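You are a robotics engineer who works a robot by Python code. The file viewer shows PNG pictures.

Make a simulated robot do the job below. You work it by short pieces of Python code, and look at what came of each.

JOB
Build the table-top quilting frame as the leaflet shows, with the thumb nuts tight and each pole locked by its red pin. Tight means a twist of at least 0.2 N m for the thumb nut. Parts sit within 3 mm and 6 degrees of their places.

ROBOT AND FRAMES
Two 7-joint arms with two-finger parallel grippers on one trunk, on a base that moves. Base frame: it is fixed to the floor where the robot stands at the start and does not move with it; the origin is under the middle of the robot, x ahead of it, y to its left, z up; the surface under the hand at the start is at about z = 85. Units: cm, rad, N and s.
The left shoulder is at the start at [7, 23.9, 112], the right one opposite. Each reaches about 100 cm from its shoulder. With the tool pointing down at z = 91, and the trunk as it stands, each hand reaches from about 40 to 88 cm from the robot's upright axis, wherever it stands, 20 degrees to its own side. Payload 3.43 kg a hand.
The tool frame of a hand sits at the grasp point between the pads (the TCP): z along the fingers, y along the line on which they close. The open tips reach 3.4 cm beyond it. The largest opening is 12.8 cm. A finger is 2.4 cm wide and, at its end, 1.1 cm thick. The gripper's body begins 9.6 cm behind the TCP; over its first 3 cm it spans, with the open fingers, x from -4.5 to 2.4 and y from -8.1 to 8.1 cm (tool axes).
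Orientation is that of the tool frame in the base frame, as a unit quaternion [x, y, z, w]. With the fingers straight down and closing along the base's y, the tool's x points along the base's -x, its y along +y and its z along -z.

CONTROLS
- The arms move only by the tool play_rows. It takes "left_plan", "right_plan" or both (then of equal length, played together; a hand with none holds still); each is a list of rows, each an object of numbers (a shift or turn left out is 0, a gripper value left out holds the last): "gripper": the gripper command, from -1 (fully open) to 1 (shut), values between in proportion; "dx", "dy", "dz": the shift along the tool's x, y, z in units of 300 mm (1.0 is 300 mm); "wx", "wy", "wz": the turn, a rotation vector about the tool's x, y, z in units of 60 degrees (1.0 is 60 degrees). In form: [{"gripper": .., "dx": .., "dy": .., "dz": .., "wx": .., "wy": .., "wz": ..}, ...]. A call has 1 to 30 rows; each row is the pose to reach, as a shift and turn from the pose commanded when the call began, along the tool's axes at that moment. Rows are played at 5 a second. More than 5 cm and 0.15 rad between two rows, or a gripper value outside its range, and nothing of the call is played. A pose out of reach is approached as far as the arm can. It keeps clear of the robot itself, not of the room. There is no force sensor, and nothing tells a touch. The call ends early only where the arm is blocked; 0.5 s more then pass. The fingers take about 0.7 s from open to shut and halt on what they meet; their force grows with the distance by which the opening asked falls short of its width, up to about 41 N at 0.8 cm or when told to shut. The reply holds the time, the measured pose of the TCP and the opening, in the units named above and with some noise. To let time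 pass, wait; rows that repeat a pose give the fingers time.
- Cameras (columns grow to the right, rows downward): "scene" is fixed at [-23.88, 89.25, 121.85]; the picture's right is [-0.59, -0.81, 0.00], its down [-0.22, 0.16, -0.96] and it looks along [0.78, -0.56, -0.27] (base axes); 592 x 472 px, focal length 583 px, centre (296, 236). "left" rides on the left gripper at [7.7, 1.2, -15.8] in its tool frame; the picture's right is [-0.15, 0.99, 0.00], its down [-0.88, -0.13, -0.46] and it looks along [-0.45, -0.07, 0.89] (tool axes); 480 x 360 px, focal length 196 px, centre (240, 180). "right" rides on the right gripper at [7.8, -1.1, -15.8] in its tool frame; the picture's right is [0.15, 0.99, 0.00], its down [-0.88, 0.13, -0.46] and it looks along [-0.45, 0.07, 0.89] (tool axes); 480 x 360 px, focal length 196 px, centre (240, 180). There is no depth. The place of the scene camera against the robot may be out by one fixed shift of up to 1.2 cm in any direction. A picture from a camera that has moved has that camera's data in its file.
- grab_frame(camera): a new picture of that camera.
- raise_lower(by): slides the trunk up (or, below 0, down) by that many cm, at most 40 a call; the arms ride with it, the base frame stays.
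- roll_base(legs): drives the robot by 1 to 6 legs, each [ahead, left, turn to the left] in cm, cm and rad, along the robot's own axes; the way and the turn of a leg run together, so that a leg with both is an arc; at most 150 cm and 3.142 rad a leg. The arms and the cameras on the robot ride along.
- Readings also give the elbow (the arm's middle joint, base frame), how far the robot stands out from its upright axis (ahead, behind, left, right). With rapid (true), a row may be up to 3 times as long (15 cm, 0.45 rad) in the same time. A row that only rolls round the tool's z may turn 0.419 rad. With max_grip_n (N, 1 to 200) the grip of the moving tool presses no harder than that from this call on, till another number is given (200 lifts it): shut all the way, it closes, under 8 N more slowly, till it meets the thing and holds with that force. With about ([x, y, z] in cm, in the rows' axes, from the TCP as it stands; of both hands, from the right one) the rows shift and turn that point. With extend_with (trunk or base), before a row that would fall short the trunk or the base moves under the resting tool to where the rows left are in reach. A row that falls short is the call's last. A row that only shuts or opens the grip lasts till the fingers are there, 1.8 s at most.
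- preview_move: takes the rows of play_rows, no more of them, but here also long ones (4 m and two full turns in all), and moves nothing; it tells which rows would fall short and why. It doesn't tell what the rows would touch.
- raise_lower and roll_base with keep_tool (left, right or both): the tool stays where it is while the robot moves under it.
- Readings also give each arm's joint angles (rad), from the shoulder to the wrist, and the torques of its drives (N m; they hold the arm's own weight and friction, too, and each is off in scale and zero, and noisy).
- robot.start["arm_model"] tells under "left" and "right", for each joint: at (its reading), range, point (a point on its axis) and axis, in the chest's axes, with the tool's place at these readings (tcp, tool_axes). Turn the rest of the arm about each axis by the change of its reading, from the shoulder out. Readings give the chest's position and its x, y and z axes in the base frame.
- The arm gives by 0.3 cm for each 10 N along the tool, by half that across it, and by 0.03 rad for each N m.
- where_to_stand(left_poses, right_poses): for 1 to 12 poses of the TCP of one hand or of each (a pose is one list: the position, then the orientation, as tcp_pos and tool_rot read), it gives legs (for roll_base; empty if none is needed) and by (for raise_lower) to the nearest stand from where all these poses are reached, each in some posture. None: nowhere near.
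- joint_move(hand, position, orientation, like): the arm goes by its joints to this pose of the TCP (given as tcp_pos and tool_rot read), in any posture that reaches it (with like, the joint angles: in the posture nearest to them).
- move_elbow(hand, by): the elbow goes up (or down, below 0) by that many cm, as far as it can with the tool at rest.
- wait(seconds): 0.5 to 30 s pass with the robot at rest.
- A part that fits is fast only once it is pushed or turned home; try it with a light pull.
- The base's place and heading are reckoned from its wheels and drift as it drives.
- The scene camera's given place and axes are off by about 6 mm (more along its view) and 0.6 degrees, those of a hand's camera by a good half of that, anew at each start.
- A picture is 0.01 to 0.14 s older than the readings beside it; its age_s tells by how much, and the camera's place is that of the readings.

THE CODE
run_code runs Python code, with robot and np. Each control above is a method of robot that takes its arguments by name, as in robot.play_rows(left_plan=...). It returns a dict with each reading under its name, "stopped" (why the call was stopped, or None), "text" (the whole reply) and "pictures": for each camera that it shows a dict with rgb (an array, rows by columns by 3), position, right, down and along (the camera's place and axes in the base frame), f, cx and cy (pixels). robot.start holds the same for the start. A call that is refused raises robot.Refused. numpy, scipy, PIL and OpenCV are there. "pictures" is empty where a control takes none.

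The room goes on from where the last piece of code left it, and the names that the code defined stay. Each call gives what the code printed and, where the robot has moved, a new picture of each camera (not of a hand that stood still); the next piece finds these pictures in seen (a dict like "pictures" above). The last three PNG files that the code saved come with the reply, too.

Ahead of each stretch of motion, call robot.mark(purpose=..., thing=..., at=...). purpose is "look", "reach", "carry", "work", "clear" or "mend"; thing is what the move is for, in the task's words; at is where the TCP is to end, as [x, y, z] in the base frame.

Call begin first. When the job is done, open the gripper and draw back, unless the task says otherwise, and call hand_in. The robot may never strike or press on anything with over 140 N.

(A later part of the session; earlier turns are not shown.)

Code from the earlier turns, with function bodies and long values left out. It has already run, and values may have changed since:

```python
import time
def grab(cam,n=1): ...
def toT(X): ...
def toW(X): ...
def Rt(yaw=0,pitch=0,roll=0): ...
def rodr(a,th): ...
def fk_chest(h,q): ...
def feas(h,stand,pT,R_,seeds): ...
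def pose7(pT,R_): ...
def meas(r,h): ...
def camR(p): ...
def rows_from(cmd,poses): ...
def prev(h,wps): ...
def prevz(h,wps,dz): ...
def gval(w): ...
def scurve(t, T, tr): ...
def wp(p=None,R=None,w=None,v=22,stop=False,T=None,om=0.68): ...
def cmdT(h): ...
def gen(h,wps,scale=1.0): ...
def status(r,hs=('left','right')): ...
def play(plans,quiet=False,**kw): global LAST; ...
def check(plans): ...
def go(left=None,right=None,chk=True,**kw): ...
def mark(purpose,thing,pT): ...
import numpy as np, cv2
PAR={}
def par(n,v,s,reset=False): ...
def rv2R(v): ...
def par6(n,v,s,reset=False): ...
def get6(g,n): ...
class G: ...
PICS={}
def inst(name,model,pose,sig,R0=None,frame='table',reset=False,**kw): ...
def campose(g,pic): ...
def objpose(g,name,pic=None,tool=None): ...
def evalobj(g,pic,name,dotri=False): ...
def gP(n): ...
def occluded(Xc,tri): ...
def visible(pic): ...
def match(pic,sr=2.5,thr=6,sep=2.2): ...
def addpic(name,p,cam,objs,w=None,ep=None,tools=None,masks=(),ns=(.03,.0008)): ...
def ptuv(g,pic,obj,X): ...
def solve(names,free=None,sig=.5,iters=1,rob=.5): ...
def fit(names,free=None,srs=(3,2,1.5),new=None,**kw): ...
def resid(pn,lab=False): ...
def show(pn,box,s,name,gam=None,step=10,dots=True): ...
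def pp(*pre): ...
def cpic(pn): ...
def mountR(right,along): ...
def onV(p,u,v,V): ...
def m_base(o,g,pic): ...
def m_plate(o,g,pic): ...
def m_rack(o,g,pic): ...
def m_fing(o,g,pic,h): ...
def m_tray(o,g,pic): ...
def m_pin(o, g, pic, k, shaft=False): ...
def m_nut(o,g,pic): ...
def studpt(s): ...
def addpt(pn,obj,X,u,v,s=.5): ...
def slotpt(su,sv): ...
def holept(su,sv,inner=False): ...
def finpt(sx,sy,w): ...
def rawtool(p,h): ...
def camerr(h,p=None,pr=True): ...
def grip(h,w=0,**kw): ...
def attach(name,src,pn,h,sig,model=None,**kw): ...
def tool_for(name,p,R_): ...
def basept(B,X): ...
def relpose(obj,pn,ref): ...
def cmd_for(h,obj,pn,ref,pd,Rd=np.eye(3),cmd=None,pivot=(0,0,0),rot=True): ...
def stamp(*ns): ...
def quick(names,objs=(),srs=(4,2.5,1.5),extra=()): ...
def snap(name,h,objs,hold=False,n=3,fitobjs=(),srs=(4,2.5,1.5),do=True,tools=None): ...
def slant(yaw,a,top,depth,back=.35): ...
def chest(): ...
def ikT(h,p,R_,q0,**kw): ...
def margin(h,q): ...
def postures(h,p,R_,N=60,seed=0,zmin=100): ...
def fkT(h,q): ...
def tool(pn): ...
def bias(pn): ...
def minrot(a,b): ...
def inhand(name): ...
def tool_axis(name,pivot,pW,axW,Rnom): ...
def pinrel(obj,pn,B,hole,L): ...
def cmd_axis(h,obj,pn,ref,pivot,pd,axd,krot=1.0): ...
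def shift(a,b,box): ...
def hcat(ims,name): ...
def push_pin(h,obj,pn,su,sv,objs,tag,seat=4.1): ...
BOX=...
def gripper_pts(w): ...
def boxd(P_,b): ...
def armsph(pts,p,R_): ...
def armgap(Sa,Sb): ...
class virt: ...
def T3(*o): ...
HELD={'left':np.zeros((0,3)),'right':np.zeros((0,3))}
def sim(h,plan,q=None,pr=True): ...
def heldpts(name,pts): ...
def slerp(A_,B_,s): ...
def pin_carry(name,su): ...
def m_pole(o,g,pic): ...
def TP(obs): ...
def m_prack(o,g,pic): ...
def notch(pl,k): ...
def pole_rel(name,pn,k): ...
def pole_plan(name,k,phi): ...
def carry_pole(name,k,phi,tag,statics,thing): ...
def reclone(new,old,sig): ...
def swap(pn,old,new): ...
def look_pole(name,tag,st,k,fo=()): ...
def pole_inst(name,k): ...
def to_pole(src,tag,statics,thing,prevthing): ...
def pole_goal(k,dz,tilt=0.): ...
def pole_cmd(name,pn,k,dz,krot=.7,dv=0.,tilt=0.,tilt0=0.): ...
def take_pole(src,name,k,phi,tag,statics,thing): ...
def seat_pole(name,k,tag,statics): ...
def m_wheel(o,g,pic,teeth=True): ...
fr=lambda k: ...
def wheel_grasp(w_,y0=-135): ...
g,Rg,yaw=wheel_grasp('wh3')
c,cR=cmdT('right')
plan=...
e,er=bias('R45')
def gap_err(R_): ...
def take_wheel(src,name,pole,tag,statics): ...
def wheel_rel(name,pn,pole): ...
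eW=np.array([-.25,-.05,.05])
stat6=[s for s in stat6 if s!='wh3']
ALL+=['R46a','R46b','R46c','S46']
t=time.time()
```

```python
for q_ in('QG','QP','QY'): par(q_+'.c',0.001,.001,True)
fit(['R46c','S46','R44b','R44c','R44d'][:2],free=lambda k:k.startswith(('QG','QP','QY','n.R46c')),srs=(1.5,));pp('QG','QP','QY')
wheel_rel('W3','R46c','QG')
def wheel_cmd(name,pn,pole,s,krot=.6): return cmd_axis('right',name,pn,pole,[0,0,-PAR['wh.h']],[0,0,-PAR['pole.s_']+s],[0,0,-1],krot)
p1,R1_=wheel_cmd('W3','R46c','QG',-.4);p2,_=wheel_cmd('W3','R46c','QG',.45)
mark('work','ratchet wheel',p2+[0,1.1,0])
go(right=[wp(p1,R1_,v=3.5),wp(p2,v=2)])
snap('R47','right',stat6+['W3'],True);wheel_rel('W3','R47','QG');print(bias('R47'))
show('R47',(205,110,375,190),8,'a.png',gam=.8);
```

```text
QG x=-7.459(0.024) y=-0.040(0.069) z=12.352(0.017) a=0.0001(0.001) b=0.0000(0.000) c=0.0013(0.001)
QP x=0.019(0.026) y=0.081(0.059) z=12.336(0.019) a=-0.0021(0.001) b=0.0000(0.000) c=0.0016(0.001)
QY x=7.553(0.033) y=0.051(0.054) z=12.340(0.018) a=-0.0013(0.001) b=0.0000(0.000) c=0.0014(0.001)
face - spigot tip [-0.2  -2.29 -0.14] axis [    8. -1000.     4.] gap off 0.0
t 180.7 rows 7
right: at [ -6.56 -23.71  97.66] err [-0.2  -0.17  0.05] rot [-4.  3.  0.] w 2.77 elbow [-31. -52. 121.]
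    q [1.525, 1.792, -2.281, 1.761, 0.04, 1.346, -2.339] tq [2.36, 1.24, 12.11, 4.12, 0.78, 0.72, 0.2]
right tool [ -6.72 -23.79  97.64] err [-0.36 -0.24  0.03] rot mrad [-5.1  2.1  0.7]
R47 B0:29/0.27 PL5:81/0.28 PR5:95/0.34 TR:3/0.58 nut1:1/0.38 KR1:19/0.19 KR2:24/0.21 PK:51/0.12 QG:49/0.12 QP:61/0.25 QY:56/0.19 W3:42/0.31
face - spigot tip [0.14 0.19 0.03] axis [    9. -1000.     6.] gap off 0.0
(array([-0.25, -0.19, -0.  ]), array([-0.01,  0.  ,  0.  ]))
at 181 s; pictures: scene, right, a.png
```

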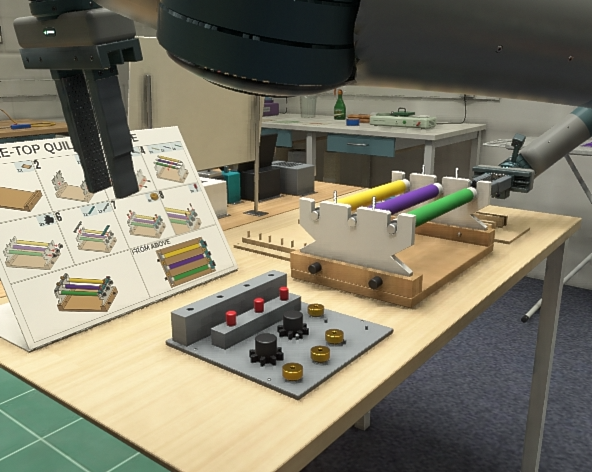

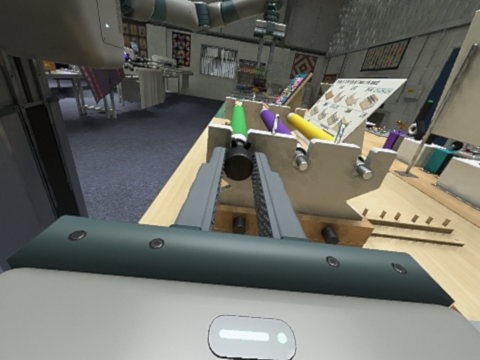

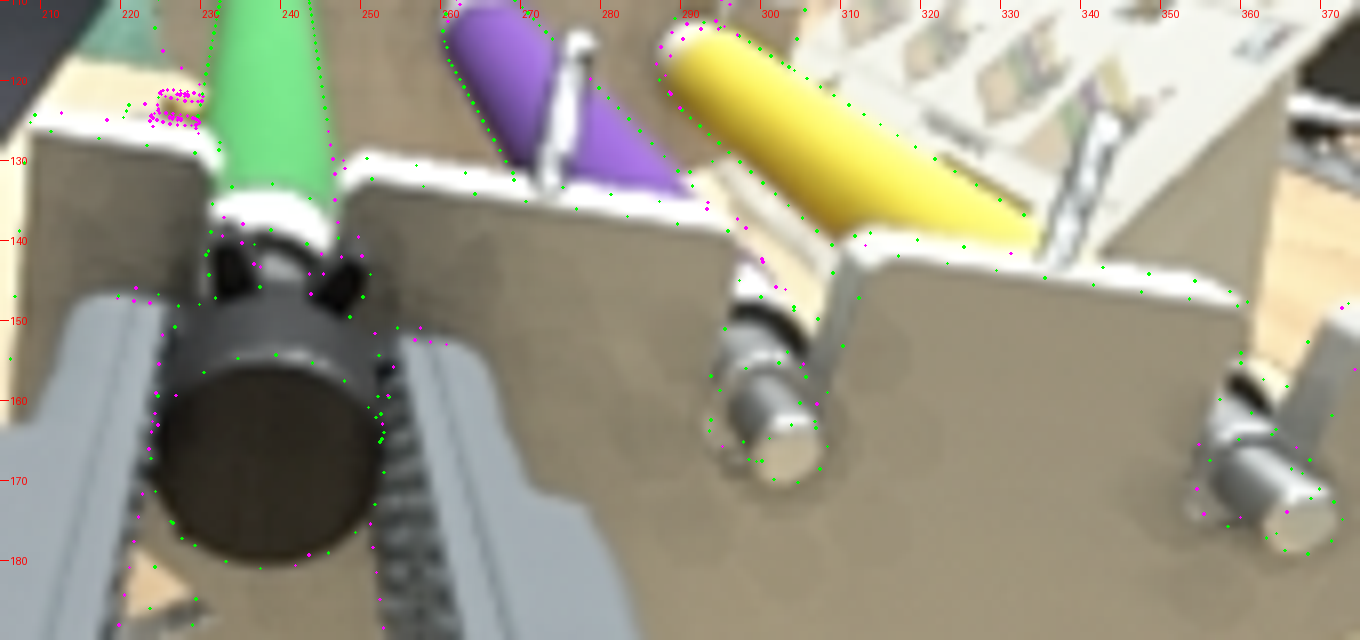

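```python
c,cR=cmdT('right')
mark('mend','ratchet wheel',c+[-.15,.3,0])
go(right=[wp(c+[-.17,-.3,-.02],T=.3,stop=True),wp(c+[-.17,.25,-.02],T=.4)],chk=False)
snap('R48','right',stat6+['W3'],True);wheel_rel('W3','R48','QG');print(bias('R48'))
show('R48',(205,110,375,190),8,'a.png',gam=.8);
```

```text
t 182.5 rows 7
right: at [ -6.64 -23.34  97.47] err [-0.11 -0.05 -0.12] rot [-1.  1. -0.] w 2.77 elbow [-31. -52. 121.]
    q [1.546, 1.785, -2.32, 1.763, 0.045, 1.335, -2.358] tq [1.77, 1.99, 11.05, 3.67, 0.44, 0.87, 0.05]
right tool [ -6.79 -23.17  97.53] err [-0.26  0.13 -0.06] rot mrad [-0.8  0.1  0.2]
R48 B0:28/0.14 PL5:79/0.25 PR5:92/0.35 TR:3/0.55 nut1:3/0.39 nut2:1/0.74 KR1:20/0.11 KR2:18/0.27 PK:45/0.11 QG:47/0.11 QP:60/0.13 QY:61/0.22 W3:43/0.24
face - spigot tip [ 0.    0.65 -0.01] axis [    8. -1000.     3.] gap off -0.1
(array([-0.22,  0.02, -0.03]), array([-0.01,  0.  , -0.  ]))
at 182 s; pictures: scene, right, a.png
```

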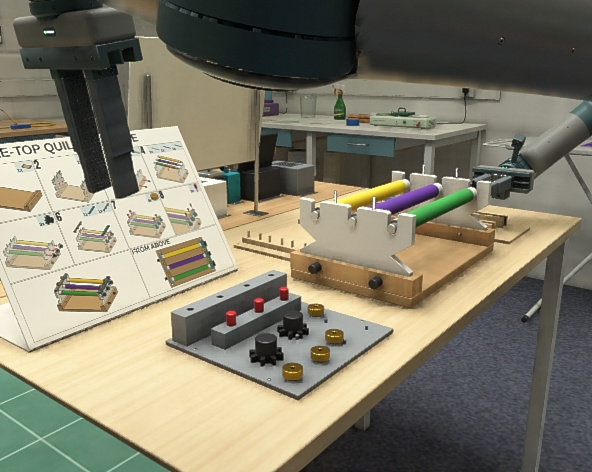

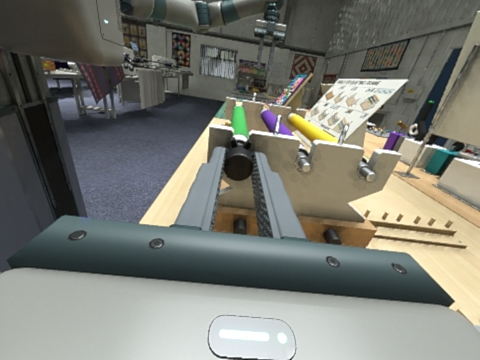

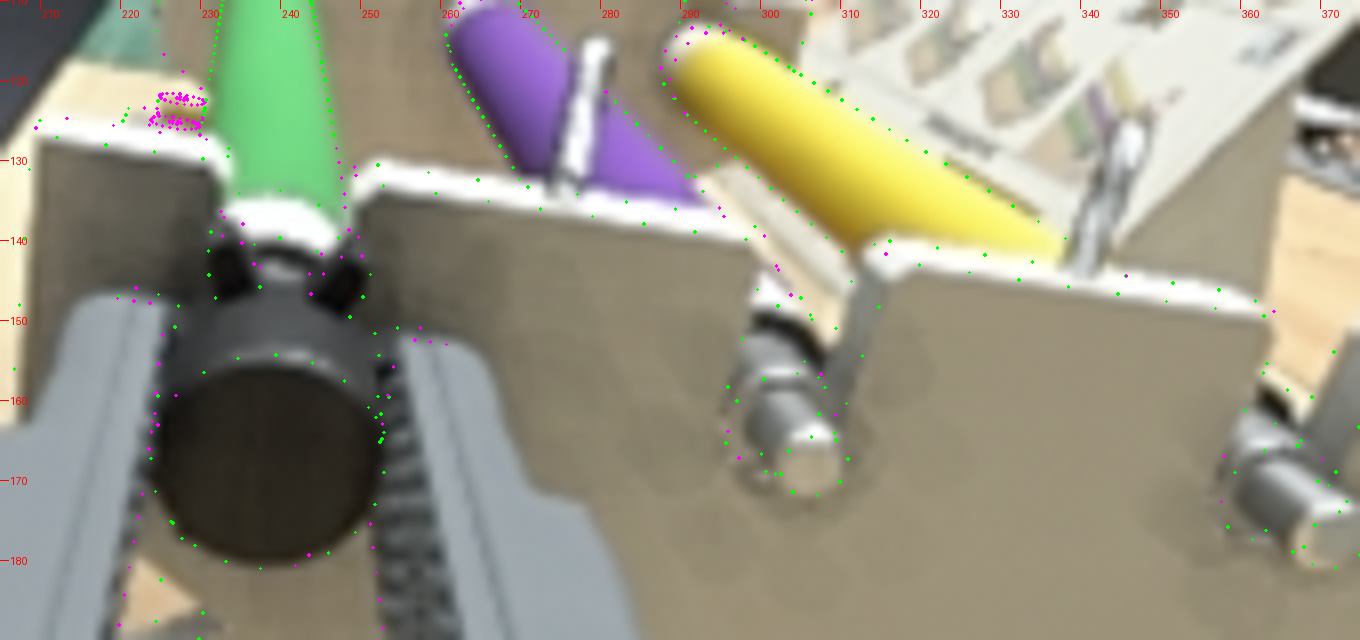

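```python
Sa=grab('scene',3)
p2,_=wheel_cmd('W3','R48','QG',2.4,0)
mark('work','ratchet wheel',p2)
go(right=[wp(p2,v=2)])
def look_wheel(name,tag,pole,statics):
    reclone('PLx'+tag,'PL5',[.05,.25,.02,.02,.002,.002]);reclone('PRx'+tag,'PR5',[.05,.25,.02,.02,.002,.002])
    m={'PL5':'PLx'+tag,'PR5':'PRx'+tag}
    for q_ in('QG','QP','QY'): reclone(q_+tag,q_,[.02,.25,.02,.001,0,.001]);m[q_]=q_+tag
    st=[m.get(s,s) for s in statics]
    snap('R'+tag,'right',st+[name],True,do=False);snap('S'+tag,'scene',st+['Fright'],do=False,tools={'right':'R'+tag})
    quick(['R'+tag,'S'+tag],list(m.values()));print({k:round(PAR[v+'.y'],2) for k,v in m.items()});print(bias('R'+tag))
    wheel_rel(name,'R'+tag,pole);return wheel_rel(name,'R'+tag,m[pole])
look_wheel('W3','49','QG',stat6)
print('left plate',shift(Sa,S49,(296,192,322,226)),'green journal',shift(Sa,S49,(385,221,398,236)),'base',shift(Sa,S49,(295,255,425,305)))
show('R49',(205,110,375,190),8,'a.png',gam=.8);
```

```text
t 184.1 rows 7
right: at [ -6.69 -22.18  97.68] err [-0.13 -0.63  0.08] rot [-1.  1. -3.] w 2.77 elbow [-30. -51. 123.]
    q [1.445, 1.758, -2.265, 1.796, 0.087, 1.295, -2.414] tq [3.3, 1.51, 10.54, 6.9, 0.19, 0.99, 0.22]
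right tool [ -6.86 -22.08  97.59] err [-0.31 -0.54 -0.01] rot mrad [-0.2  0.2 -4. ]
R49 B0:29/0.16 PLx49:81/0.23 PRx49:94/0.40 TR:5/0.55 nut1:3/0.09 nut2:3/0.32 nut3:1/0.53 KR1:9/0.29 KR2:11/0.32 PK:44/0.09 QG49:54/0.17 QP49:66/0.17 QY49:63/0.24 W3:43/0.31
S49 B0:134/0.17 PLx49:78/0.22 PRx49:48/0.32 TR:154/0.09 nut1:41/0.26 nut2:41/0.26 nut3:39/0.39 nut4:36/0.21 wh1:68/0.19 wh2:52/0.16 red1:25/0.24 red2:25/0.21 red3:23/0.26 KL1:24/0.19 KL2:25/0.09 PK:46/0.11 QG49:69/0.11 QP49:51/0.22 QY49:41/0.27
{'PL5': np.float64(17.67), 'PR5': np.float64(-17.03), 'QG': np.float64(0.19), 'QP': np.float64(0.32), 'QY': np.float64(0.34)}
(array([-0.26, -0.49, -0.02]), array([-0.,  0., -0.]))
face - spigot tip [-0.05  1.89  0.02] axis [    4. -1000.     2.] gap off -0.0
face - spigot tip [-0.04  1.66  0.01] axis [    4. -1000.     2.] gap off -0.0
left plate (array([-0.57,  0.19]), 0.97) green journal (array([-0.56,  0.24]), 0.94) base (array([-0.03, -0.  ]), 0.993)
at 184 s; pictures: scene, right, a.png
```

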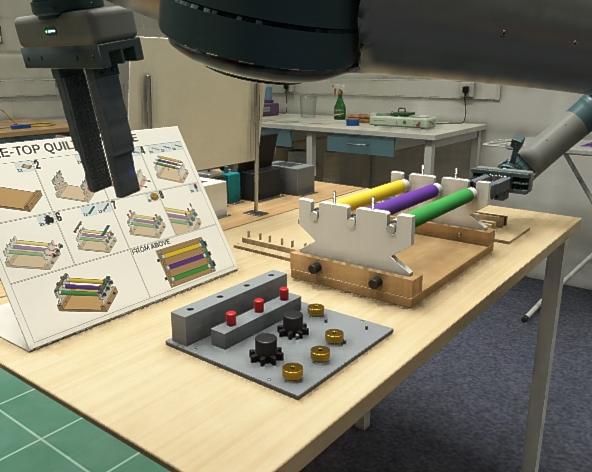

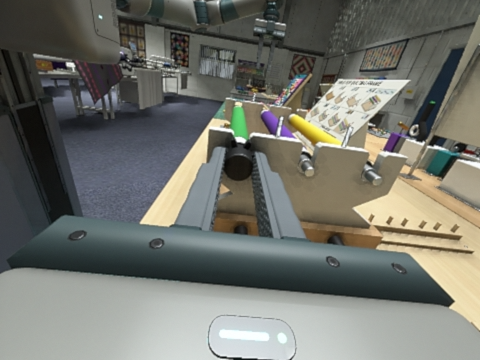

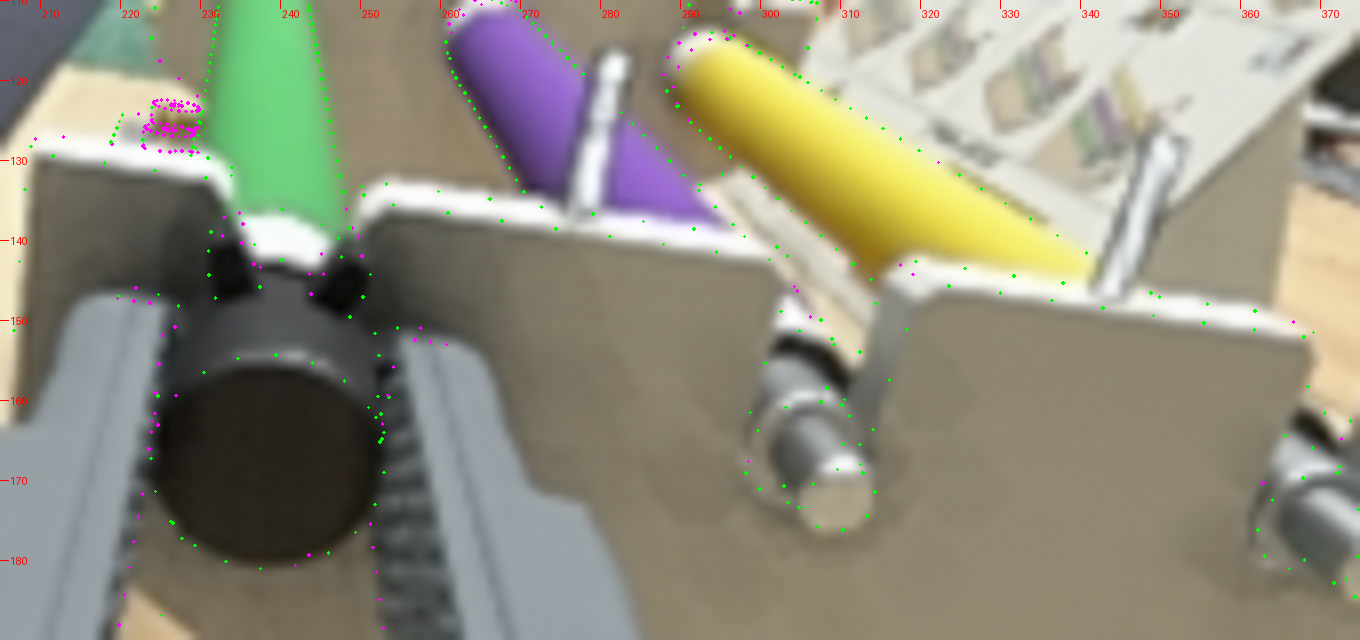

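```python
c,cR=cmdT('right');cpush=c.copy()
go(right=[wp(c+[0,-1.3,0],v=2)],chk=False)
look_wheel('W3','50','QG',stat6)
print('left plate',shift(Sa,S50,(296,192,322,226)),'green journal',shift(Sa,S50,(385,221,398,236)),'purple journal',shift(Sa,S50,(346,214,359,229)))
show('R50',(205,110,375,190),8,'a.png',gam=.8);
```

```text
t 185.5 rows 5
right: at [ -6.65 -22.66  97.61] err [-0.09  0.18  0.01] rot [-5.  2.  3.] w 2.77 elbow [-29. -51. 123.]
    q [1.447, 1.749, -2.279, 1.765, 0.089, 1.323, -2.424] tq [3.28, 4.68, 11.62, 2.77, 0.4, 1.26, 0.29]
right tool [ -6.81 -22.59  97.67] err [-0.25  0.26  0.07] rot mrad [-3.   1.1 -0.3]
R50 B0:26/0.17 PLx50:76/0.28 PRx50:89/0.30 TR:5/0.78 nut1:3/0.67 nut2:4/0.66 nut3:1/0.79 KR1:13/0.23 KR2:13/0.20 PK:49/0.11 QG50:54/0.22 QP50:66/0.15 QY50:62/0.21 W3:44/0.27
S50 B0:134/0.14 PLx50:77/0.21 PRx50:41/0.23 TR:155/0.09 nut1:40/0.26 nut2:41/0.26 nut3:40/0.37 nut4:36/0.19 wh1:68/0.19 wh2:52/0.16 red1:25/0.24 red2:25/0.22 red3:23/0.26 KL1:24/0.20 KL2:25/0.11 PK:47/0.11 QG50:70/0.18 QP50:52/0.21 QY50:42/0.24
{'PL5': np.float64(17.27), 'PR5': np.float64(-17.5), 'QG': np.float64(-0.25), 'QP': np.float64(-0.04), 'QY': np.float64(0.08)}
(array([-0.2 ,  0.25,  0.02]), array([-0.01,  0.  , -0.  ]))
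face - spigot tip [0.   1.33 0.05] axis [    7. -1000.     4.] gap off 0.0
face - spigot tip [0.01 1.54 0.04] axis [    7. -1000.     4.] gap off 0.0
left plate (array([ 0.47, -0.14]), 0.972) green journal (array([ 1.09, -0.34]), 0.64) purple journal (array([ 0.49, -0.25]), 0.874)
at 185 s; pictures: scene, right, a.png
```

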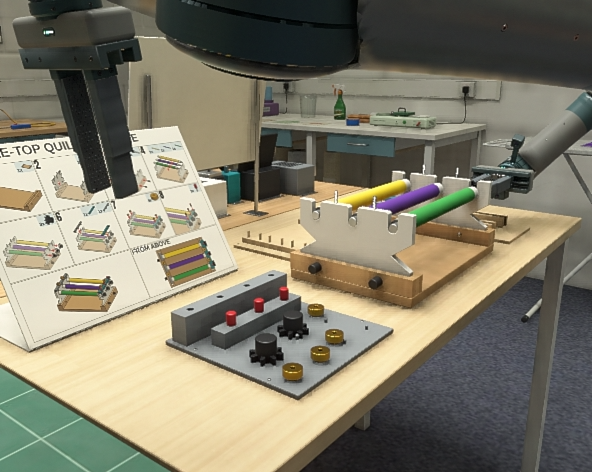

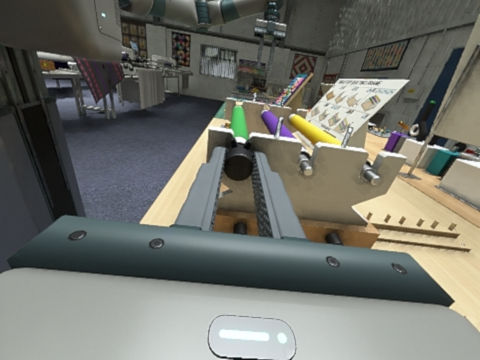

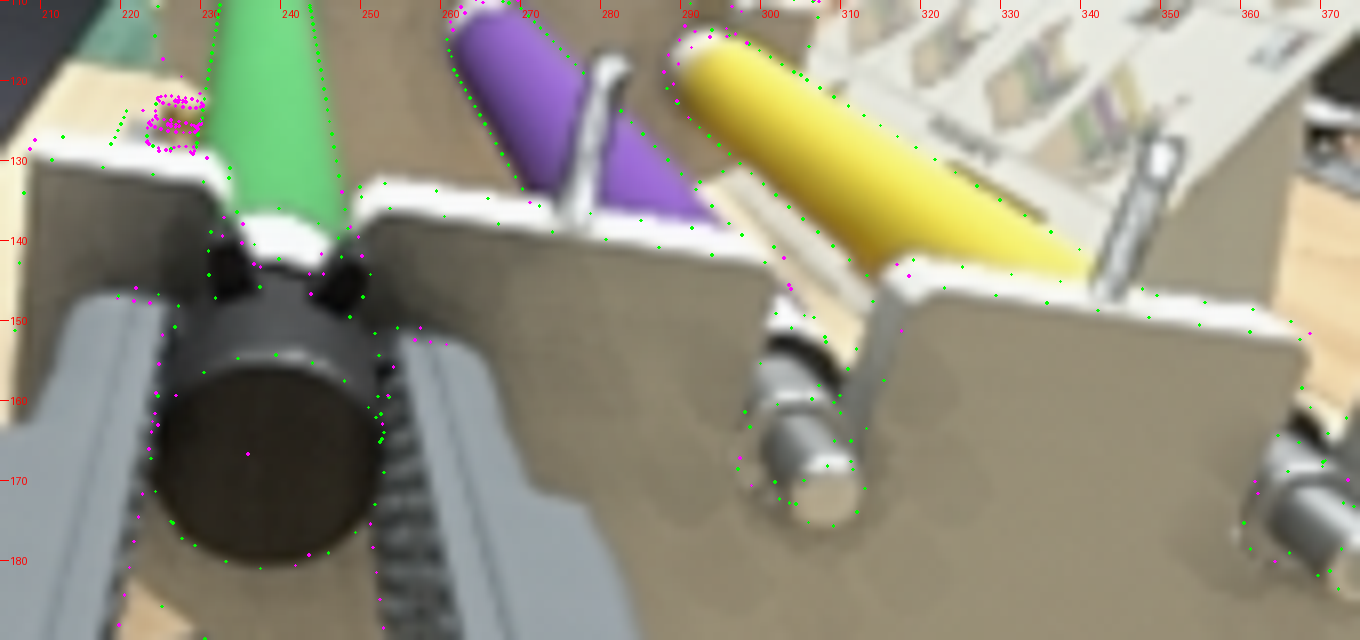

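```python
HELD['right']=np.zeros((0,3))
def wheel_inst(name,pole):
    Rw=np.stack([[np.sin(np.pi/8),0,np.cos(np.pi/8)],[0,0,0],[0,0,0]],1)
    # wheel on the pole: z of the wheel points down the pole's -z; a gap faces up
    Rq=objpose(gP,pole)[1];z=-Rq[:,2];up=np.array([0,0,1.])-z*z[2];up/=np.linalg.norm(up);x=rv2R(-z*np.pi/8)@up;Rw=np.stack([x,np.cross(z,x),z],1)
    inst(name,'wheel',[0,0,-PAR['pole.jr_']-PAR['wh.h'],0,0,0],[.02,.02,.15,.005,.005,.15],R0=Rq.T@Rw,frame=pole,reset=True)
wheel_inst('XG','QG');stat6+=['XG'];BOX['XG']=([-9.3,-20.6,95.2],[-4.6,-17.5,99.8])
def to_wheel(src,tag,statics,back):
    global g,Rg
    g,Rg,yaw=wheel_grasp(src);c,cR=cmdT('right');e=np.array([-.27,.02,.06]);er=np.array([-.005,0,0])
    mark('clear','ratchet wheel',c+[0,-4,2])
    go(right=[wp(c+[0,back,0],T=.25,stop=True),wp(w=4.2,T=.25,stop=True),wp(c+[0,-3,.5],v=12)],chk=False,quiet=True)
    snap(tag+'r','right',statics,do=False)
    plan=gen('right',[wp((c[0]*.7+1,-26.5,109),slerp(cR,Rg,.12),v=22),wp((3,-3,110),slerp(cR,Rg,.55),v=24),wp((0,29,109),slerp(cR,Rg,.9),v=24),wp(g-e+[0,0,8],rv2R(-er)@Rg,v=22),wp(g-e,v=8)]);sim('right',plan);check({'right':plan})
    mark('reach','ratchet wheel',g);play({'right':plan})
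to_wheel('wh2','R51',stat6,.45)
quick(['R51r'],['XG','QG','QP','QY','PL5','PR5']);pp('XG','QG','QP','QY','PL5','PR5')
snap('R52','right',stat6);print('tool - goal',tool('R52')[0]-g,bias('R52'))
show('R51r',(205,100,375,180),8,'a.png',gam=.8);
```

```text
right tool [ -6.77 -25.8   98.16] err [-0.22  0.04  0.06] rot mrad [-1.2  6.1 -0.7]
right 25 rows; margin (0.12, 4, 9) q end [ 1.28 -0.01 -1.5   1.56 -1.86  1.64  0.99] elbow [  3.   5. 113.] {'fing-XG': (1.9, 0), 'fing-reds': (0.5, 24), 'fing-wheels': (0.0, 22), 'fing-table': (2.1, 24)}
t 194.5 rows 25
right: at [-2.89 38.83 90.61] err [-0.13 -0.07  0.05] rot [ 1. -0.  0.] w 4.15 elbow [  3.   5. 113.]
    q [1.302, 0.01, -1.517, 1.599, -1.843, 1.621, 1.021] tq [18.83, 0.88, 14.84, 4.74, -0.14, 0.06, 0.29]
R51r B0:35/0.17 PL5:77/0.57 PR5:80/0.22 TR:3/0.27 nut1:1/0.33 KR1:24/0.19 KR2:12/0.47 PK:47/0.11 QG:46/0.21 QP:58/0.22 QY:59/0.23 XG:53/0.30 Fright:37/0.16
XG x=0.006(0.018) y=0.001(0.019) z=-20.960(0.102) a=0.0007(0.005) b=0.0003(0.005) c=0.0080(0.016)
QG x=-7.530(0.027) y=0.016(0.088) z=12.323(0.031) a=0.0008(0.002) b=0.0000(0.000) c=0.0015(0.001)
QP x=-0.006(0.035) y=0.030(0.083) z=12.344(0.028) a=-0.0009(0.001) b=0.0000(0.000) c=0.0012(0.001)
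QY x=7.517(0.045) y=0.031(0.072) z=12.363(0.025) a=0.0001(0.001) b=0.0000(0.000) c=0.0010(0.001)
PL5 x=-0.020(0.036) y=17.373(0.075) z=14.947(0.018) a=0.0025(0.008) b=-0.0011(0.002) c=0.0001(0.002)
PR5 x=0.073(0.026) y=-17.262(0.041) z=14.898(0.016) a=0.0062(0.005) b=0.0007(0.001) c=0.0003(0.002)
right tool [-3.04 38.88 90.55] err [-0.27 -0.02 -0.01] rot mrad [ 1.  -0.   1.1]
R52 B0:17/0.09 PL5:4/0.62 TR:101/0.09 nut1:44/0.47 nut2:35/0.19 nut3:8/0.21 wh1:66/0.25 wh2:62/0.26 red1:15/0.36 red2:23/0.25 red3:24/0.16 KL2:18/0.19 PK:2/0.11 Fright:36/0.15
tool - goal [-0.04 -0.12 -0.04] (array([-0.31, -0.1 ,  0.02]), array([-0.,  0.,  0.]))
at 195 s; pictures: scene, right, a.png
```

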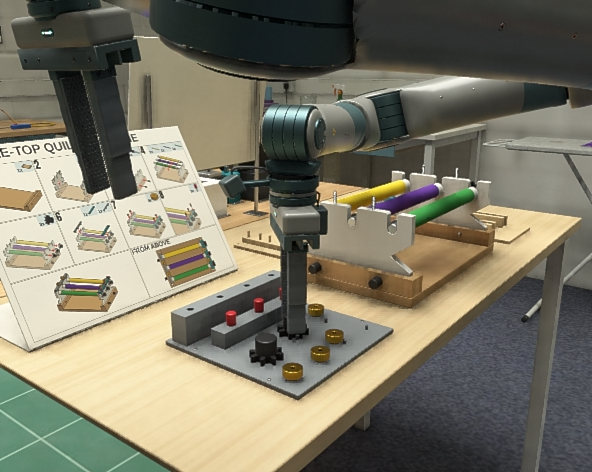

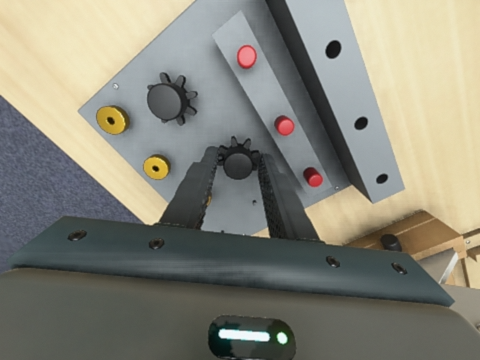

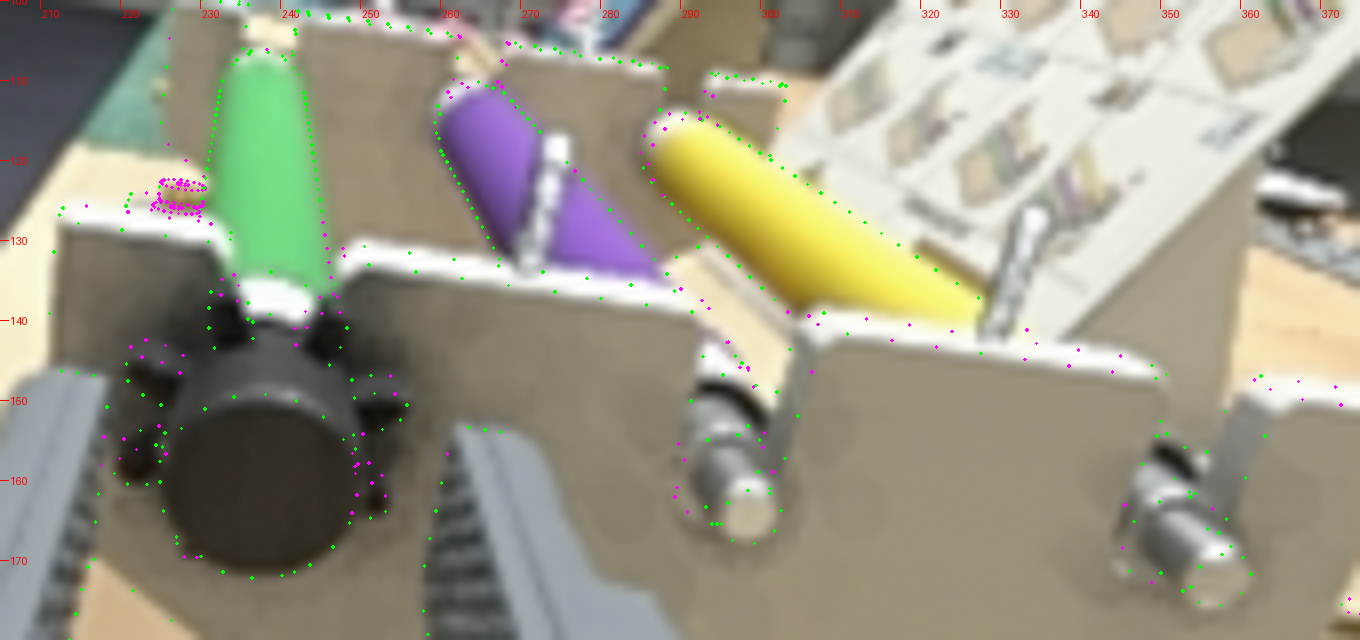

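```python
def take_wheel(src,name,pole,tag,statics):
    grip('right',0)
    pic=snap(tag+'b','right',statics,True)
    attach(name,src,tag+'b','right',[.05,.03,.04,.006,.008,.02]);par(name+'.y',.0,.03,True);pic['objs'].append(name);quick([tag+'b'],[name],srs=(2.5,1.5));pp(name)
    HELD['right']=heldpts(name,[[2.3*np.cos(a),2.3*np.sin(a),-2.86] for a in np.arange(8)*np.pi/4])
    pq,Rq=objpose(gP,pole);ax=Rq[:,2];tip=pq-ax*PAR['pole.s_']
    tp,tR=tool_axis(name,[0,0,-PAR['wh.h']],tip-ax*.7,-ax,Rt(-90,-90));Rw=tR@inhand(name)[1];a=gap_err(Rw)
    tp,tR=tool_axis(name,[0,0,-PAR['wh.h']],tip-ax*.7,-ax,rv2R(Rw[:,2]*a)@tR)
    c,cR=cmdT('right');tp=tp-eW;tR=rv2R([.004,0,0])@tR
    plan=gen('right',[wp(c+[0,0,4],v=12),wp((1,29,111),slerp(cR,tR,.1),v=24),wp((5,-3,111),slerp(cR,tR,.45),v=24),wp((tp[0]*.7+1.5,-27,109),slerp(cR,tR,.88),v=24),wp(tp+[0,-3.2,.2],tR,v=18),wp(tp,v=5)])
    sim('right',plan);check({'right':plan+[(plan[-1][0]+[0,3,0],plan[-1][1],0)]})
    mark('carry','ratchet wheel',tp+[0,2.3,0]);play({'right':plan})
    snap(tag+'c','right',statics+[name],True,fitobjs=[name]);pp(name,'n.'+tag+'c');print(bias(tag+'c'));wheel_rel(name,tag+'c',pole)
eW=np.array([-.24,.02,-.02]);BOX['wheels']=([-7.2,44.5,85],[-2.5,49.4,88.9])
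stat6=[s for s in stat6 if s!='wh2']
take_wheel('wh2','W2','QP','R53',stat6)
show('R53c',(150,105,320,185),8,'a.png',gam=.8);
```

```text
t 195.3 rows 1
right: at [-2.8  38.75 90.45] err [-0.04 -0.15 -0.11] rot [-1.  1.  0.] w 2.77 elbow [  3.   5. 113.]
    q [1.302, 0.01, -1.515, 1.595, -1.843, 1.621, 1.018] tq [19.76, 0.2, 14.34, 3.94, -0.12, -0.03, 0.1]
right tool [-3.04 38.86 90.45] err [-0.27 -0.04 -0.11] rot mrad [-1.1  1.5 -0.7]
R53b B0:17/0.14 PL5:4/0.76 TR:100/0.08 nut1:44/0.41 nut2:35/0.28 wh1:69/0.21 red1:17/0.35 red2:23/0.24 red3:24/0.22 KL2:19/0.20 PK:2/0.15
R53b B0:17/0.14 PL5:4/0.76 TR:100/0.08 nut1:44/0.40 nut2:35/0.29 wh1:69/0.21 red1:17/0.35 red2:23/0.24 red3:24/0.22 KL2:19/0.20 PK:2/0.15 W2:42/0.22
W2 x=0.105(0.022) y=-0.004(0.015) z=1.726(0.038) a=0.0000(0.006) b=0.0023(0.007) c=0.0023(0.011)
right 26 rows; margin (0.18, 4, 11) q end [ 0.93  1.57 -1.77  1.52  0.2   1.44 -2.41] elbow [-22. -50. 122.] {'fing-table': (2.8, 0), 'held-table': (1.6, 0), 'fing-reds': (1.8, 0), 'held-reds': (1.4, 0), 'held-QP': (0.6, 25), 'fing-QP': (1.7, 25), 'held-PR': (2.3, 25), 'held-PRstud': (2.7, 25)}
t 201.7 rows 26
right: at [  1.08 -24.55  97.56] err [ 0.11 -0.1   0.11] rot [-2.  0.  0.] w 2.77 elbow [-22. -50. 122.]
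    q [0.967, 1.581, -1.791, 1.531, 0.194, 1.438, -2.409] tq [6.17, 12.94, 11.53, 2.34, 0.4, 0.92, 0.25]
right tool [  0.83 -24.49  97.43] err [-0.14 -0.04 -0.02] rot mrad [-2.6  1.2  1.5]
R53c B0:35/0.20 PL5:84/0.32 PR5:84/0.29 PK:52/0.08 QG:41/0.13 QP:51/0.32 QY:63/0.29 XG:63/0.25 W2:36/0.41
W2 x=0.115(0.026) y=-0.012(0.017) z=1.728(0.037) a=0.0001(0.006) b=0.0016(0.008) c=0.0007(0.013)
n.R53c x=0.086(0.013) y=0.054(0.019) z=0.006(0.012) a=-0.0037(0.001) b=-0.0012(0.001) c=-0.0011(0.001)
(array([-0.06,  0.01, -0.01]), array([-0.01, -0.  ,  0.  ]))
face - spigot tip [ 0.18 -0.7   0.01] axis [   10. -1000.     4.] gap off -0.1
at 202 s; pictures: scene, right, a.png
```

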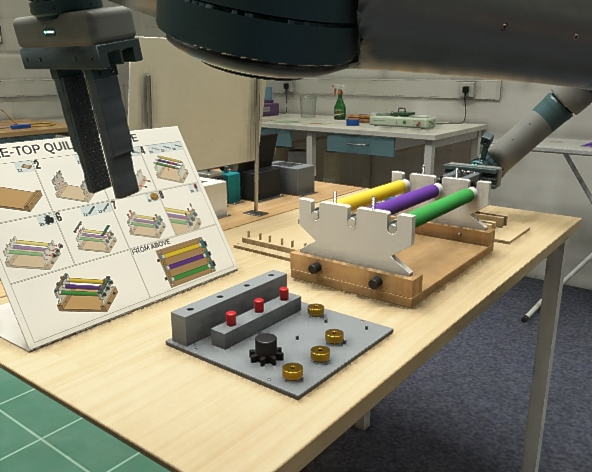

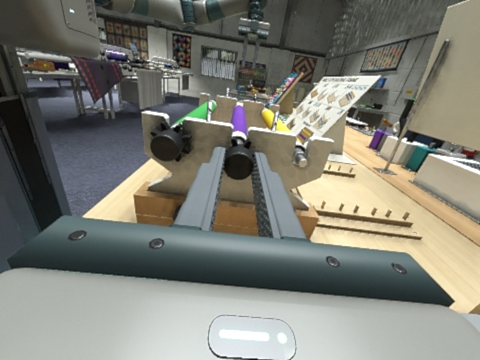

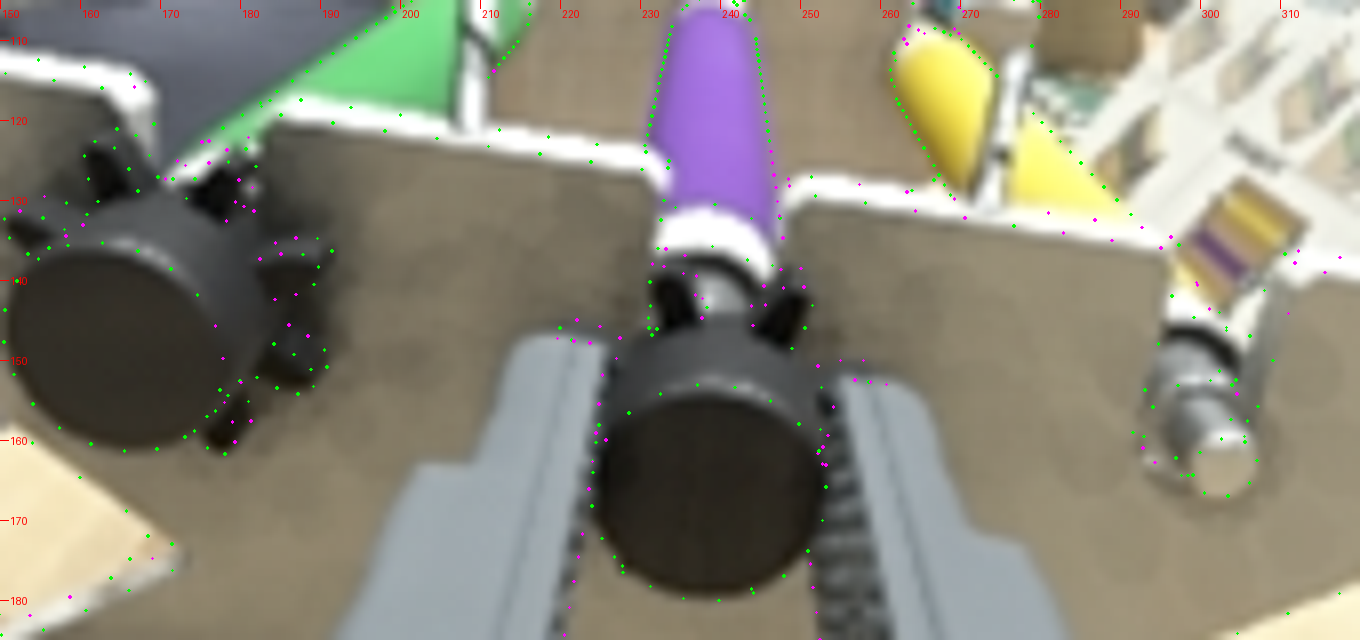

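```python
def press_wheel(name,pn,pole,tag,statics,k=1.0):
    p0=PICS[pn]['cmd']['right'][0]
    p1,R1_=wheel_cmd(name,pn,pole,-.25,0);p2,_=wheel_cmd(name,pn,pole,.55,0)
    dl=(p1-p0)*[1,0,1]*(k-1);mark('work','ratchet wheel',p2+[0,1.0,0])
    go(right=[wp(p1+dl,R1_,T=.3),wp(p2+dl,v=2)])
    snap('R'+tag+'a','right',statics+[name],True);d=wheel_rel(name,'R'+tag+'a',pole);print(bias('R'+tag+'a'))
    if d[1]<.38: print('NOT ON');return False
    return home_wheel(name,'R'+tag+'a',pole,tag,statics)
def home_wheel(name,pn,pole,tag,statics):
    p2,_=wheel_cmd(name,pn,pole,2.4,0)
    go(right=[wp(p2,v=2.2)])
    d=look_wheel(name,tag+'b',pole,statics)
    return True
press_wheel('W2','R53c','QP','54',stat6)
```

```text
t 203.4 rows 6
right: at [  0.75 -23.34  97.45] err [-0.03 -0.14  0.01] rot [-2.  0.  0.] w 2.77 elbow [-22. -50. 122.]
    q [0.963, 1.585, -1.787, 1.573, 0.197, 1.4, -2.416] tq [5.15, 12.55, 10.03, 2.9, 0.14, 1.53, 0.23]
right tool [  0.58 -23.19  97.53] err [-0.21  0.01  0.08] rot mrad [-3.6  0.3  0.2]
R54a B0:37/0.21 PL5:85/0.29 PR5:96/0.34 PK:53/0.09 QG:41/0.14 QP:53/0.19 QY:60/0.25 XG:61/0.29 W2:38/0.34
face - spigot tip [-0.05  0.52  0.  ] axis [    8. -1000.     4.] gap off -0.1
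(array([-0.11, -0.02, -0.01]), array([-0.01, -0.  , -0.  ]))
t 204.8 rows 6
right: at [  0.67 -22.09  97.52] err [-0.14 -0.78  0.08] rot [-1.  1. -3.] w 2.77 elbow [-22. -50. 123.]
    q [0.962, 1.581, -1.778, 1.611, 0.199, 1.358, -2.416] tq [6.18, 8.51, 11.61, 6.05, -0.09, 0.29, 0.21]
right tool [  0.56 -21.91  97.51] err [-0.25 -0.59  0.07] rot mrad [-2.1 -0.2 -2.8]
R54b B0:34/0.19 PLx54b:84/0.28 PRx54b:95/0.33 PK:58/0.10 QG54b:37/0.21 QP54b:50/0.21 QY54b:64/0.23 XG:66/0.46 W2:38/0.25
S54b B0:132/0.15 PLx54b:81/0.21 PRx54b:40/0.34 TR:158/0.09 nut1:40/0.26 nut2:40/0.26 nut3:40/0.36 nut4:37/0.18 wh1:68/0.18 red1:25/0.24 red2:25/0.22 red3:23/0.27 KL1:24/0.20 KL2:25/0.12 PK:46/0.11 QG54b:68/0.13 QP54b:50/0.22 QY54b:38/0.25 XG:2/0.31
{'PL5': np.float64(17.6), 'PR5': np.float64(-17.08), 'QG': np.float64(0.0), 'QP': np.float64(0.06), 'QY': np.float64(0.16)}
(array([-0.19, -0.64, -0.01]), array([-0., -0., -0.]))
face - spigot tip [-0.09  1.78  0.  ] axis [    6. -1000.     1.] gap off -0.1
face - spigot tip [-0.07  1.75  0.01] axis [    6. -1000.     1.] gap off -0.1
at 205 s; pictures: scene, right
```

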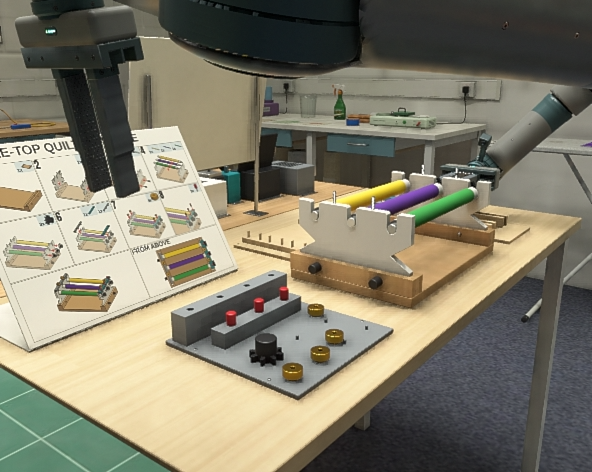

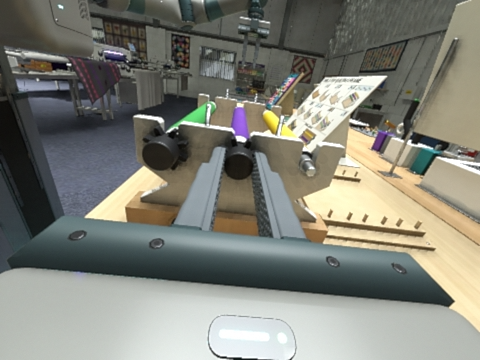

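```python
import inspect
print(stat6)
print(cmdT('right'),cmdT('left'))
print(list(BOX.keys()))
```

```text
['B0', 'PL5', 'PR5', 'TR', 'nut1', 'nut2', 'nut3', 'nut4', 'wh1', 'red1', 'red2', 'red3', 'KL1', 'KL2', 'KR1', 'KR2', 'RK', 'PK', 'QG', 'QP', 'QY', 'XG']
(array([  0.81, -21.32,  97.44]), array([[-0.  ,  1.  , -0.01],
       [-0.  ,  0.01,  1.  ],
       [ 1.  ,  0.  ,  0.  ]])) (array([  2.,  64., 113.]), array([[-0.  ,  1.  , -0.  ],
       [ 0.98,  0.  , -0.17],
       [-0.17,  0.  , -0.98]]))
['table', 'PL', 'PLstud', 'PR', 'PRstud', 'base', 'holder', 'reds', 'wheels', 'rack', 'caps', 'leaf1', 'leaf2', 'leaf3', 'QG', 'QP', 'QY', 'prack', 'XG']
at 205 s; pictures: none, as the robot has not moved
```

```python
c,cR=cmdT('right')
mark('work','ratchet wheel',c+[0,-1.3,0])
go(right=[wp(c+[0,-1.3,0],v=4)],chk=False)
d=look_wheel('W2','54p','QP',stat6)
```

```text
t 206.3 rows 3
right: at [  0.62 -22.62  97.51] err [-0.19 -0.01  0.07] rot [-2.  2.  2.] w 2.77 elbow [-22. -50. 123.]
    q [0.956, 1.583, -1.777, 1.592, 0.199, 1.381, -2.417] tq [6.63, 15.37, 11.77, 2.32, 0.34, 1.35, 0.22]
right tool [  0.56 -22.64  97.46] err [-0.25 -0.02  0.02] rot mrad [-2.9  1.4 -0.9]
R54p B0:34/0.16 PLx54p:87/0.33 PRx54p:103/0.28 PK:57/0.13 QG54p:41/0.14 QP54p:52/0.23 QY54p:65/0.26 XG:57/0.64 W2:38/0.23
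S54p B0:132/0.14 PLx54p:78/0.19 PRx54p:37/0.28 TR:158/0.08 nut1:39/0.25 nut2:41/0.26 nut3:40/0.36 nut4:35/0.16 wh1:68/0.17 red1:25/0.24 red2:25/0.23 red3:23/0.27 KL1:25/0.18 KL2:25/0.13 PK:46/0.11 QG54p:71/0.16 QP54p:44/0.19 QY54p:39/0.16 XG:3/0.38
{'PL5': np.float64(17.25), 'PR5': np.float64(-17.47), 'QG': np.float64(-0.25), 'QP': np.float64(-0.29), 'QY': np.float64(-0.18)}
(array([-0.15,  0.1 ,  0.02]), array([-0.01,  0.  , -0.  ]))
face - spigot tip [-0.06  1.22  0.02] axis [    8. -1000.     4.] gap off -0.1
face - spigot tip [-0.05  1.54  0.03] axis [    8. -1000.     4.] gap off -0.1
at 206 s; pictures: scene, right
```

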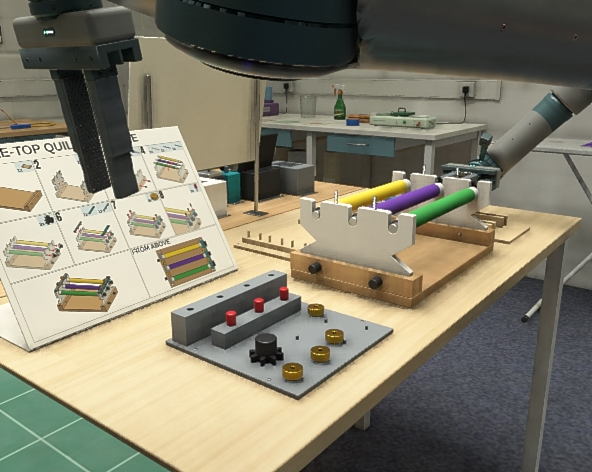

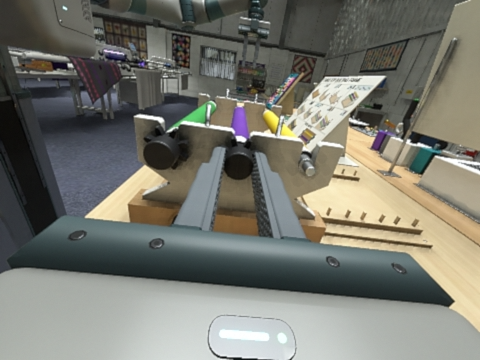

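```python
names=list(PICS.keys());print(names[-30:])
for n in names[-30:]:
    if PICS[n]['cam']=='right':
        ws=[o for o in PICS[n]['objs'] if o in('W3','W2','W1','WG')];qs=[o for o in PICS[n]['objs'] if o.startswith('QG' if 'W2' not in ws else 'QP')]
        if ws and qs:
            print(n,ws,qs,PICS[n]['cmd']['right'][0],bias(n)[0]);wheel_rel(ws[0],n,qs[0])
print(PAR['pole.s_'],PAR['pole.jr_'],PAR['wh.h'])
```

```text
['R42d', 'S42d', 'R43', 'R44a', 'R44b', 'S44b', 'R44c', 'S44c', 'R44d', 'S44d', 'R45', 'R46a', 'R46b', 'R46c', 'S46', 'R47', 'R48', 'R49', 'S49', 'R50', 'S50', 'R51r', 'R52', 'R53b', 'R53c', 'R54a', 'R54b', 'S54b', 'R54p', 'S54p']
R46b ['W3'] ['QG'] [-6.45 32.94 90.56] [-0.36 -0.02  0.06]
face - spigot tip [  0.02  52.12 -11.51] axis [  -1.   -3. 1000.] gap off -14.9
R46c ['W3'] ['QG'] [ -6.56 -26.29  97.48] [-0.39  0.07 -0.05]
face - spigot tip [-0.14 -2.35 -0.09] axis [    8. -1000.     4.] gap off 0.0
R47 ['W3'] ['QG'] [ -6.36 -23.55  97.61] [-0.25 -0.19 -0.  ]
face - spigot tip [0.2  0.13 0.07] axis [    9. -1000.     6.] gap off 0.0
R48 ['W3'] ['QG'] [ -6.53 -23.3   97.59] [-0.22  0.02 -0.03]
face - spigot tip [0.07 0.59 0.03] axis [    8. -1000.     3.] gap off -0.1
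R49 ['W3'] ['QG49'] [ -6.55 -21.55  97.6 ] [-0.26 -0.49 -0.02]
face - spigot tip [-0.04  1.66  0.01] axis [    4. -1000.     2.] gap off -0.0
R50 ['W3'] ['QG50'] [ -6.55 -22.85  97.6 ] [-0.2   0.25  0.02]
face - spigot tip [0.01 1.54 0.04] axis [    7. -1000.     4.] gap off 0.0
R53b ['W2'] ['QP'] [-2.76 38.9  90.56] [-0.26 -0.14  0.  ]
face - spigot tip [ -3.63  58.01 -11.56] axis [  -1.   -1. 1000.] gap off 2.4
R53c ['W2'] ['QP'] [  0.97 -24.45  97.45] [-0.06  0.01 -0.01]
face - spigot tip [ 0.18 -0.7   0.01] axis [   10. -1000.     4.] gap off -0.1
R54a ['W2'] ['QP'] [  0.78 -23.2   97.44] [-0.11 -0.02 -0.01]
face - spigot tip [-0.05  0.52  0.  ] axis [    8. -1000.     4.] gap off -0.1
R54b ['W2'] ['QP54b'] [  0.81 -21.32  97.44] [-0.19 -0.64 -0.01]
face - spigot tip [-0.07  1.75  0.01] axis [    6. -1000.     1.] gap off -0.1
R54p ['W2'] ['QP54p'] [  0.81 -22.62  97.44] [-0.15  0.1   0.02]
face - spigot tip [-0.05  1.54  0.03] axis [    8. -1000.     4.] gap off -0.1
19.62790510006102 18.10508791268707 2.8643377680654285
at 206 s; pictures: none, as the robot has not moved
```

```python
c,cR=cmdT('right')
go(right=[wp(c+[0,-.27,0],T=.2)],chk=False)
d=look_wheel('W2','54q','QP',stat6)
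```

```text
t 207.3 rows 2
right: at [  0.66 -22.82  97.51] err [-0.15  0.07  0.07] rot [-3. -2. -2.] w 2.77 elbow [-22. -50. 122.]
    q [0.955, 1.587, -1.777, 1.59, 0.197, 1.384, -2.417] tq [5.35, 13.91, 10.82, 1.05, 0.2, 1.61, 0.22]
right tool [  0.53 -22.54  97.55] err [-0.29  0.35  0.11] rot mrad [-1.1  0.  -0.7]
R54q B0:32/0.41 PLx54q:88/0.25 PRx54q:102/0.30 nut2:2/0.87 PK:54/0.10 QG54q:40/0.18 QP54q:47/0.20 QY54q:66/0.24 XG:48/0.76 W2:39/0.21
S54q B0:128/0.15 PLx54q:79/0.24 PRx54q:39/0.27 TR:158/0.09 nut1:41/0.26 nut2:40/0.26 nut3:40/0.37 nut4:37/0.17 wh1:68/0.17 red1:25/0.24 red2:25/0.24 red3:23/0.25 KL1:24/0.20 KL2:25/0.14 PK:46/0.11 QG54q:71/0.22 QP54q:51/0.16 QY54q:36/0.24 XG:3/1.16
{'PL5': np.float64(17.24), 'PR5': np.float64(-17.64), 'QG': np.float64(-0.29), 'QP': np.float64(-0.26), 'QY': np.float64(-0.28)}
(array([-0.17,  0.28,  0.04]), array([-0.01,  0.  , -0.  ]))
face - spigot tip [-0.08  1.13  0.04] axis [    7. -1000.     4.] gap off -0.1
face - spigot tip [-0.06  1.42  0.05] axis [    7. -1000.     4.] gap off -0.1
at 207 s; pictures: scene
```

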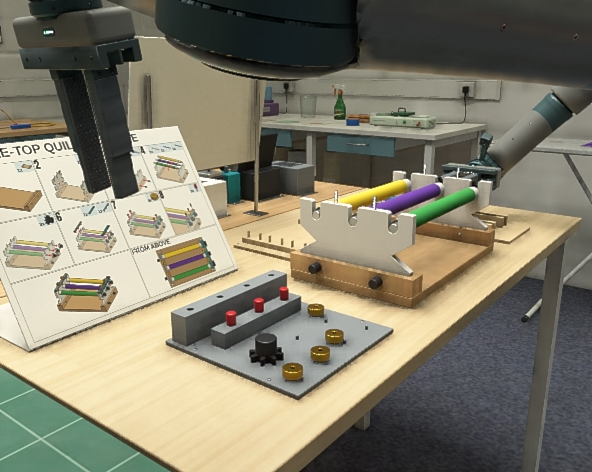

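```python
HELD['right']=np.zeros((0,3))
wheel_inst('XP','QP');stat6+=['XP']
BOX['XP']=([-1.8,-20.6,95.2],[2.9,-17.5,99.8])
BOX['wheels']=([-7.2,44.5,85],[-2.5,49.4,88.9])
print(wheel_grasp('wh1'))
g,Rg,yaw=wheel_grasp('wh1');c,cR=cmdT('right');e=np.array([-.27,.02,.06]);er=np.array([-.005,0,0])
plan=gen('right',[wp(c+[0,-3,.5],w=4.2,v=12),wp((c[0]*.7+1,-26.5,109),slerp(cR,Rg,.12),v=22),wp((3,-3,110),slerp(cR,Rg,.55),v=24),wp((0,29,109),slerp(cR,Rg,.9),v=24),wp(g-e+[0,0,8],rv2R(-er)@Rg,v=22),wp(g-e,v=8)]);q,S=sim('right',plan);check({'right':plan})
```

```text
(array([-4.86, 46.97, 90.61]), array([[ 0.67,  0.74,  0.  ],
       [ 0.74, -0.67,  0.  ],
       [ 0.  ,  0.  , -1.  ]]), np.float64(-132.05417497473923))
right 28 rows; margin (0.11, 6, 16) q end [ 1.19 -0.22 -1.36  1.3  -2.02  1.74  0.89] elbow [ -2.  13. 110.] {'fing-PR': (2.8, 0), 'fing-QP': (1.0, 0), 'fing-XP': (0.0, 0), 'fing-XG': (2.9, 1), 'fing-wheels': (0.0, 25), 'arm-PLstud': (1.4, 27), 'fing-reds': (1.7, 27), 'fing-table': (2.1, 27)}
at 207 s; pictures: scene
```

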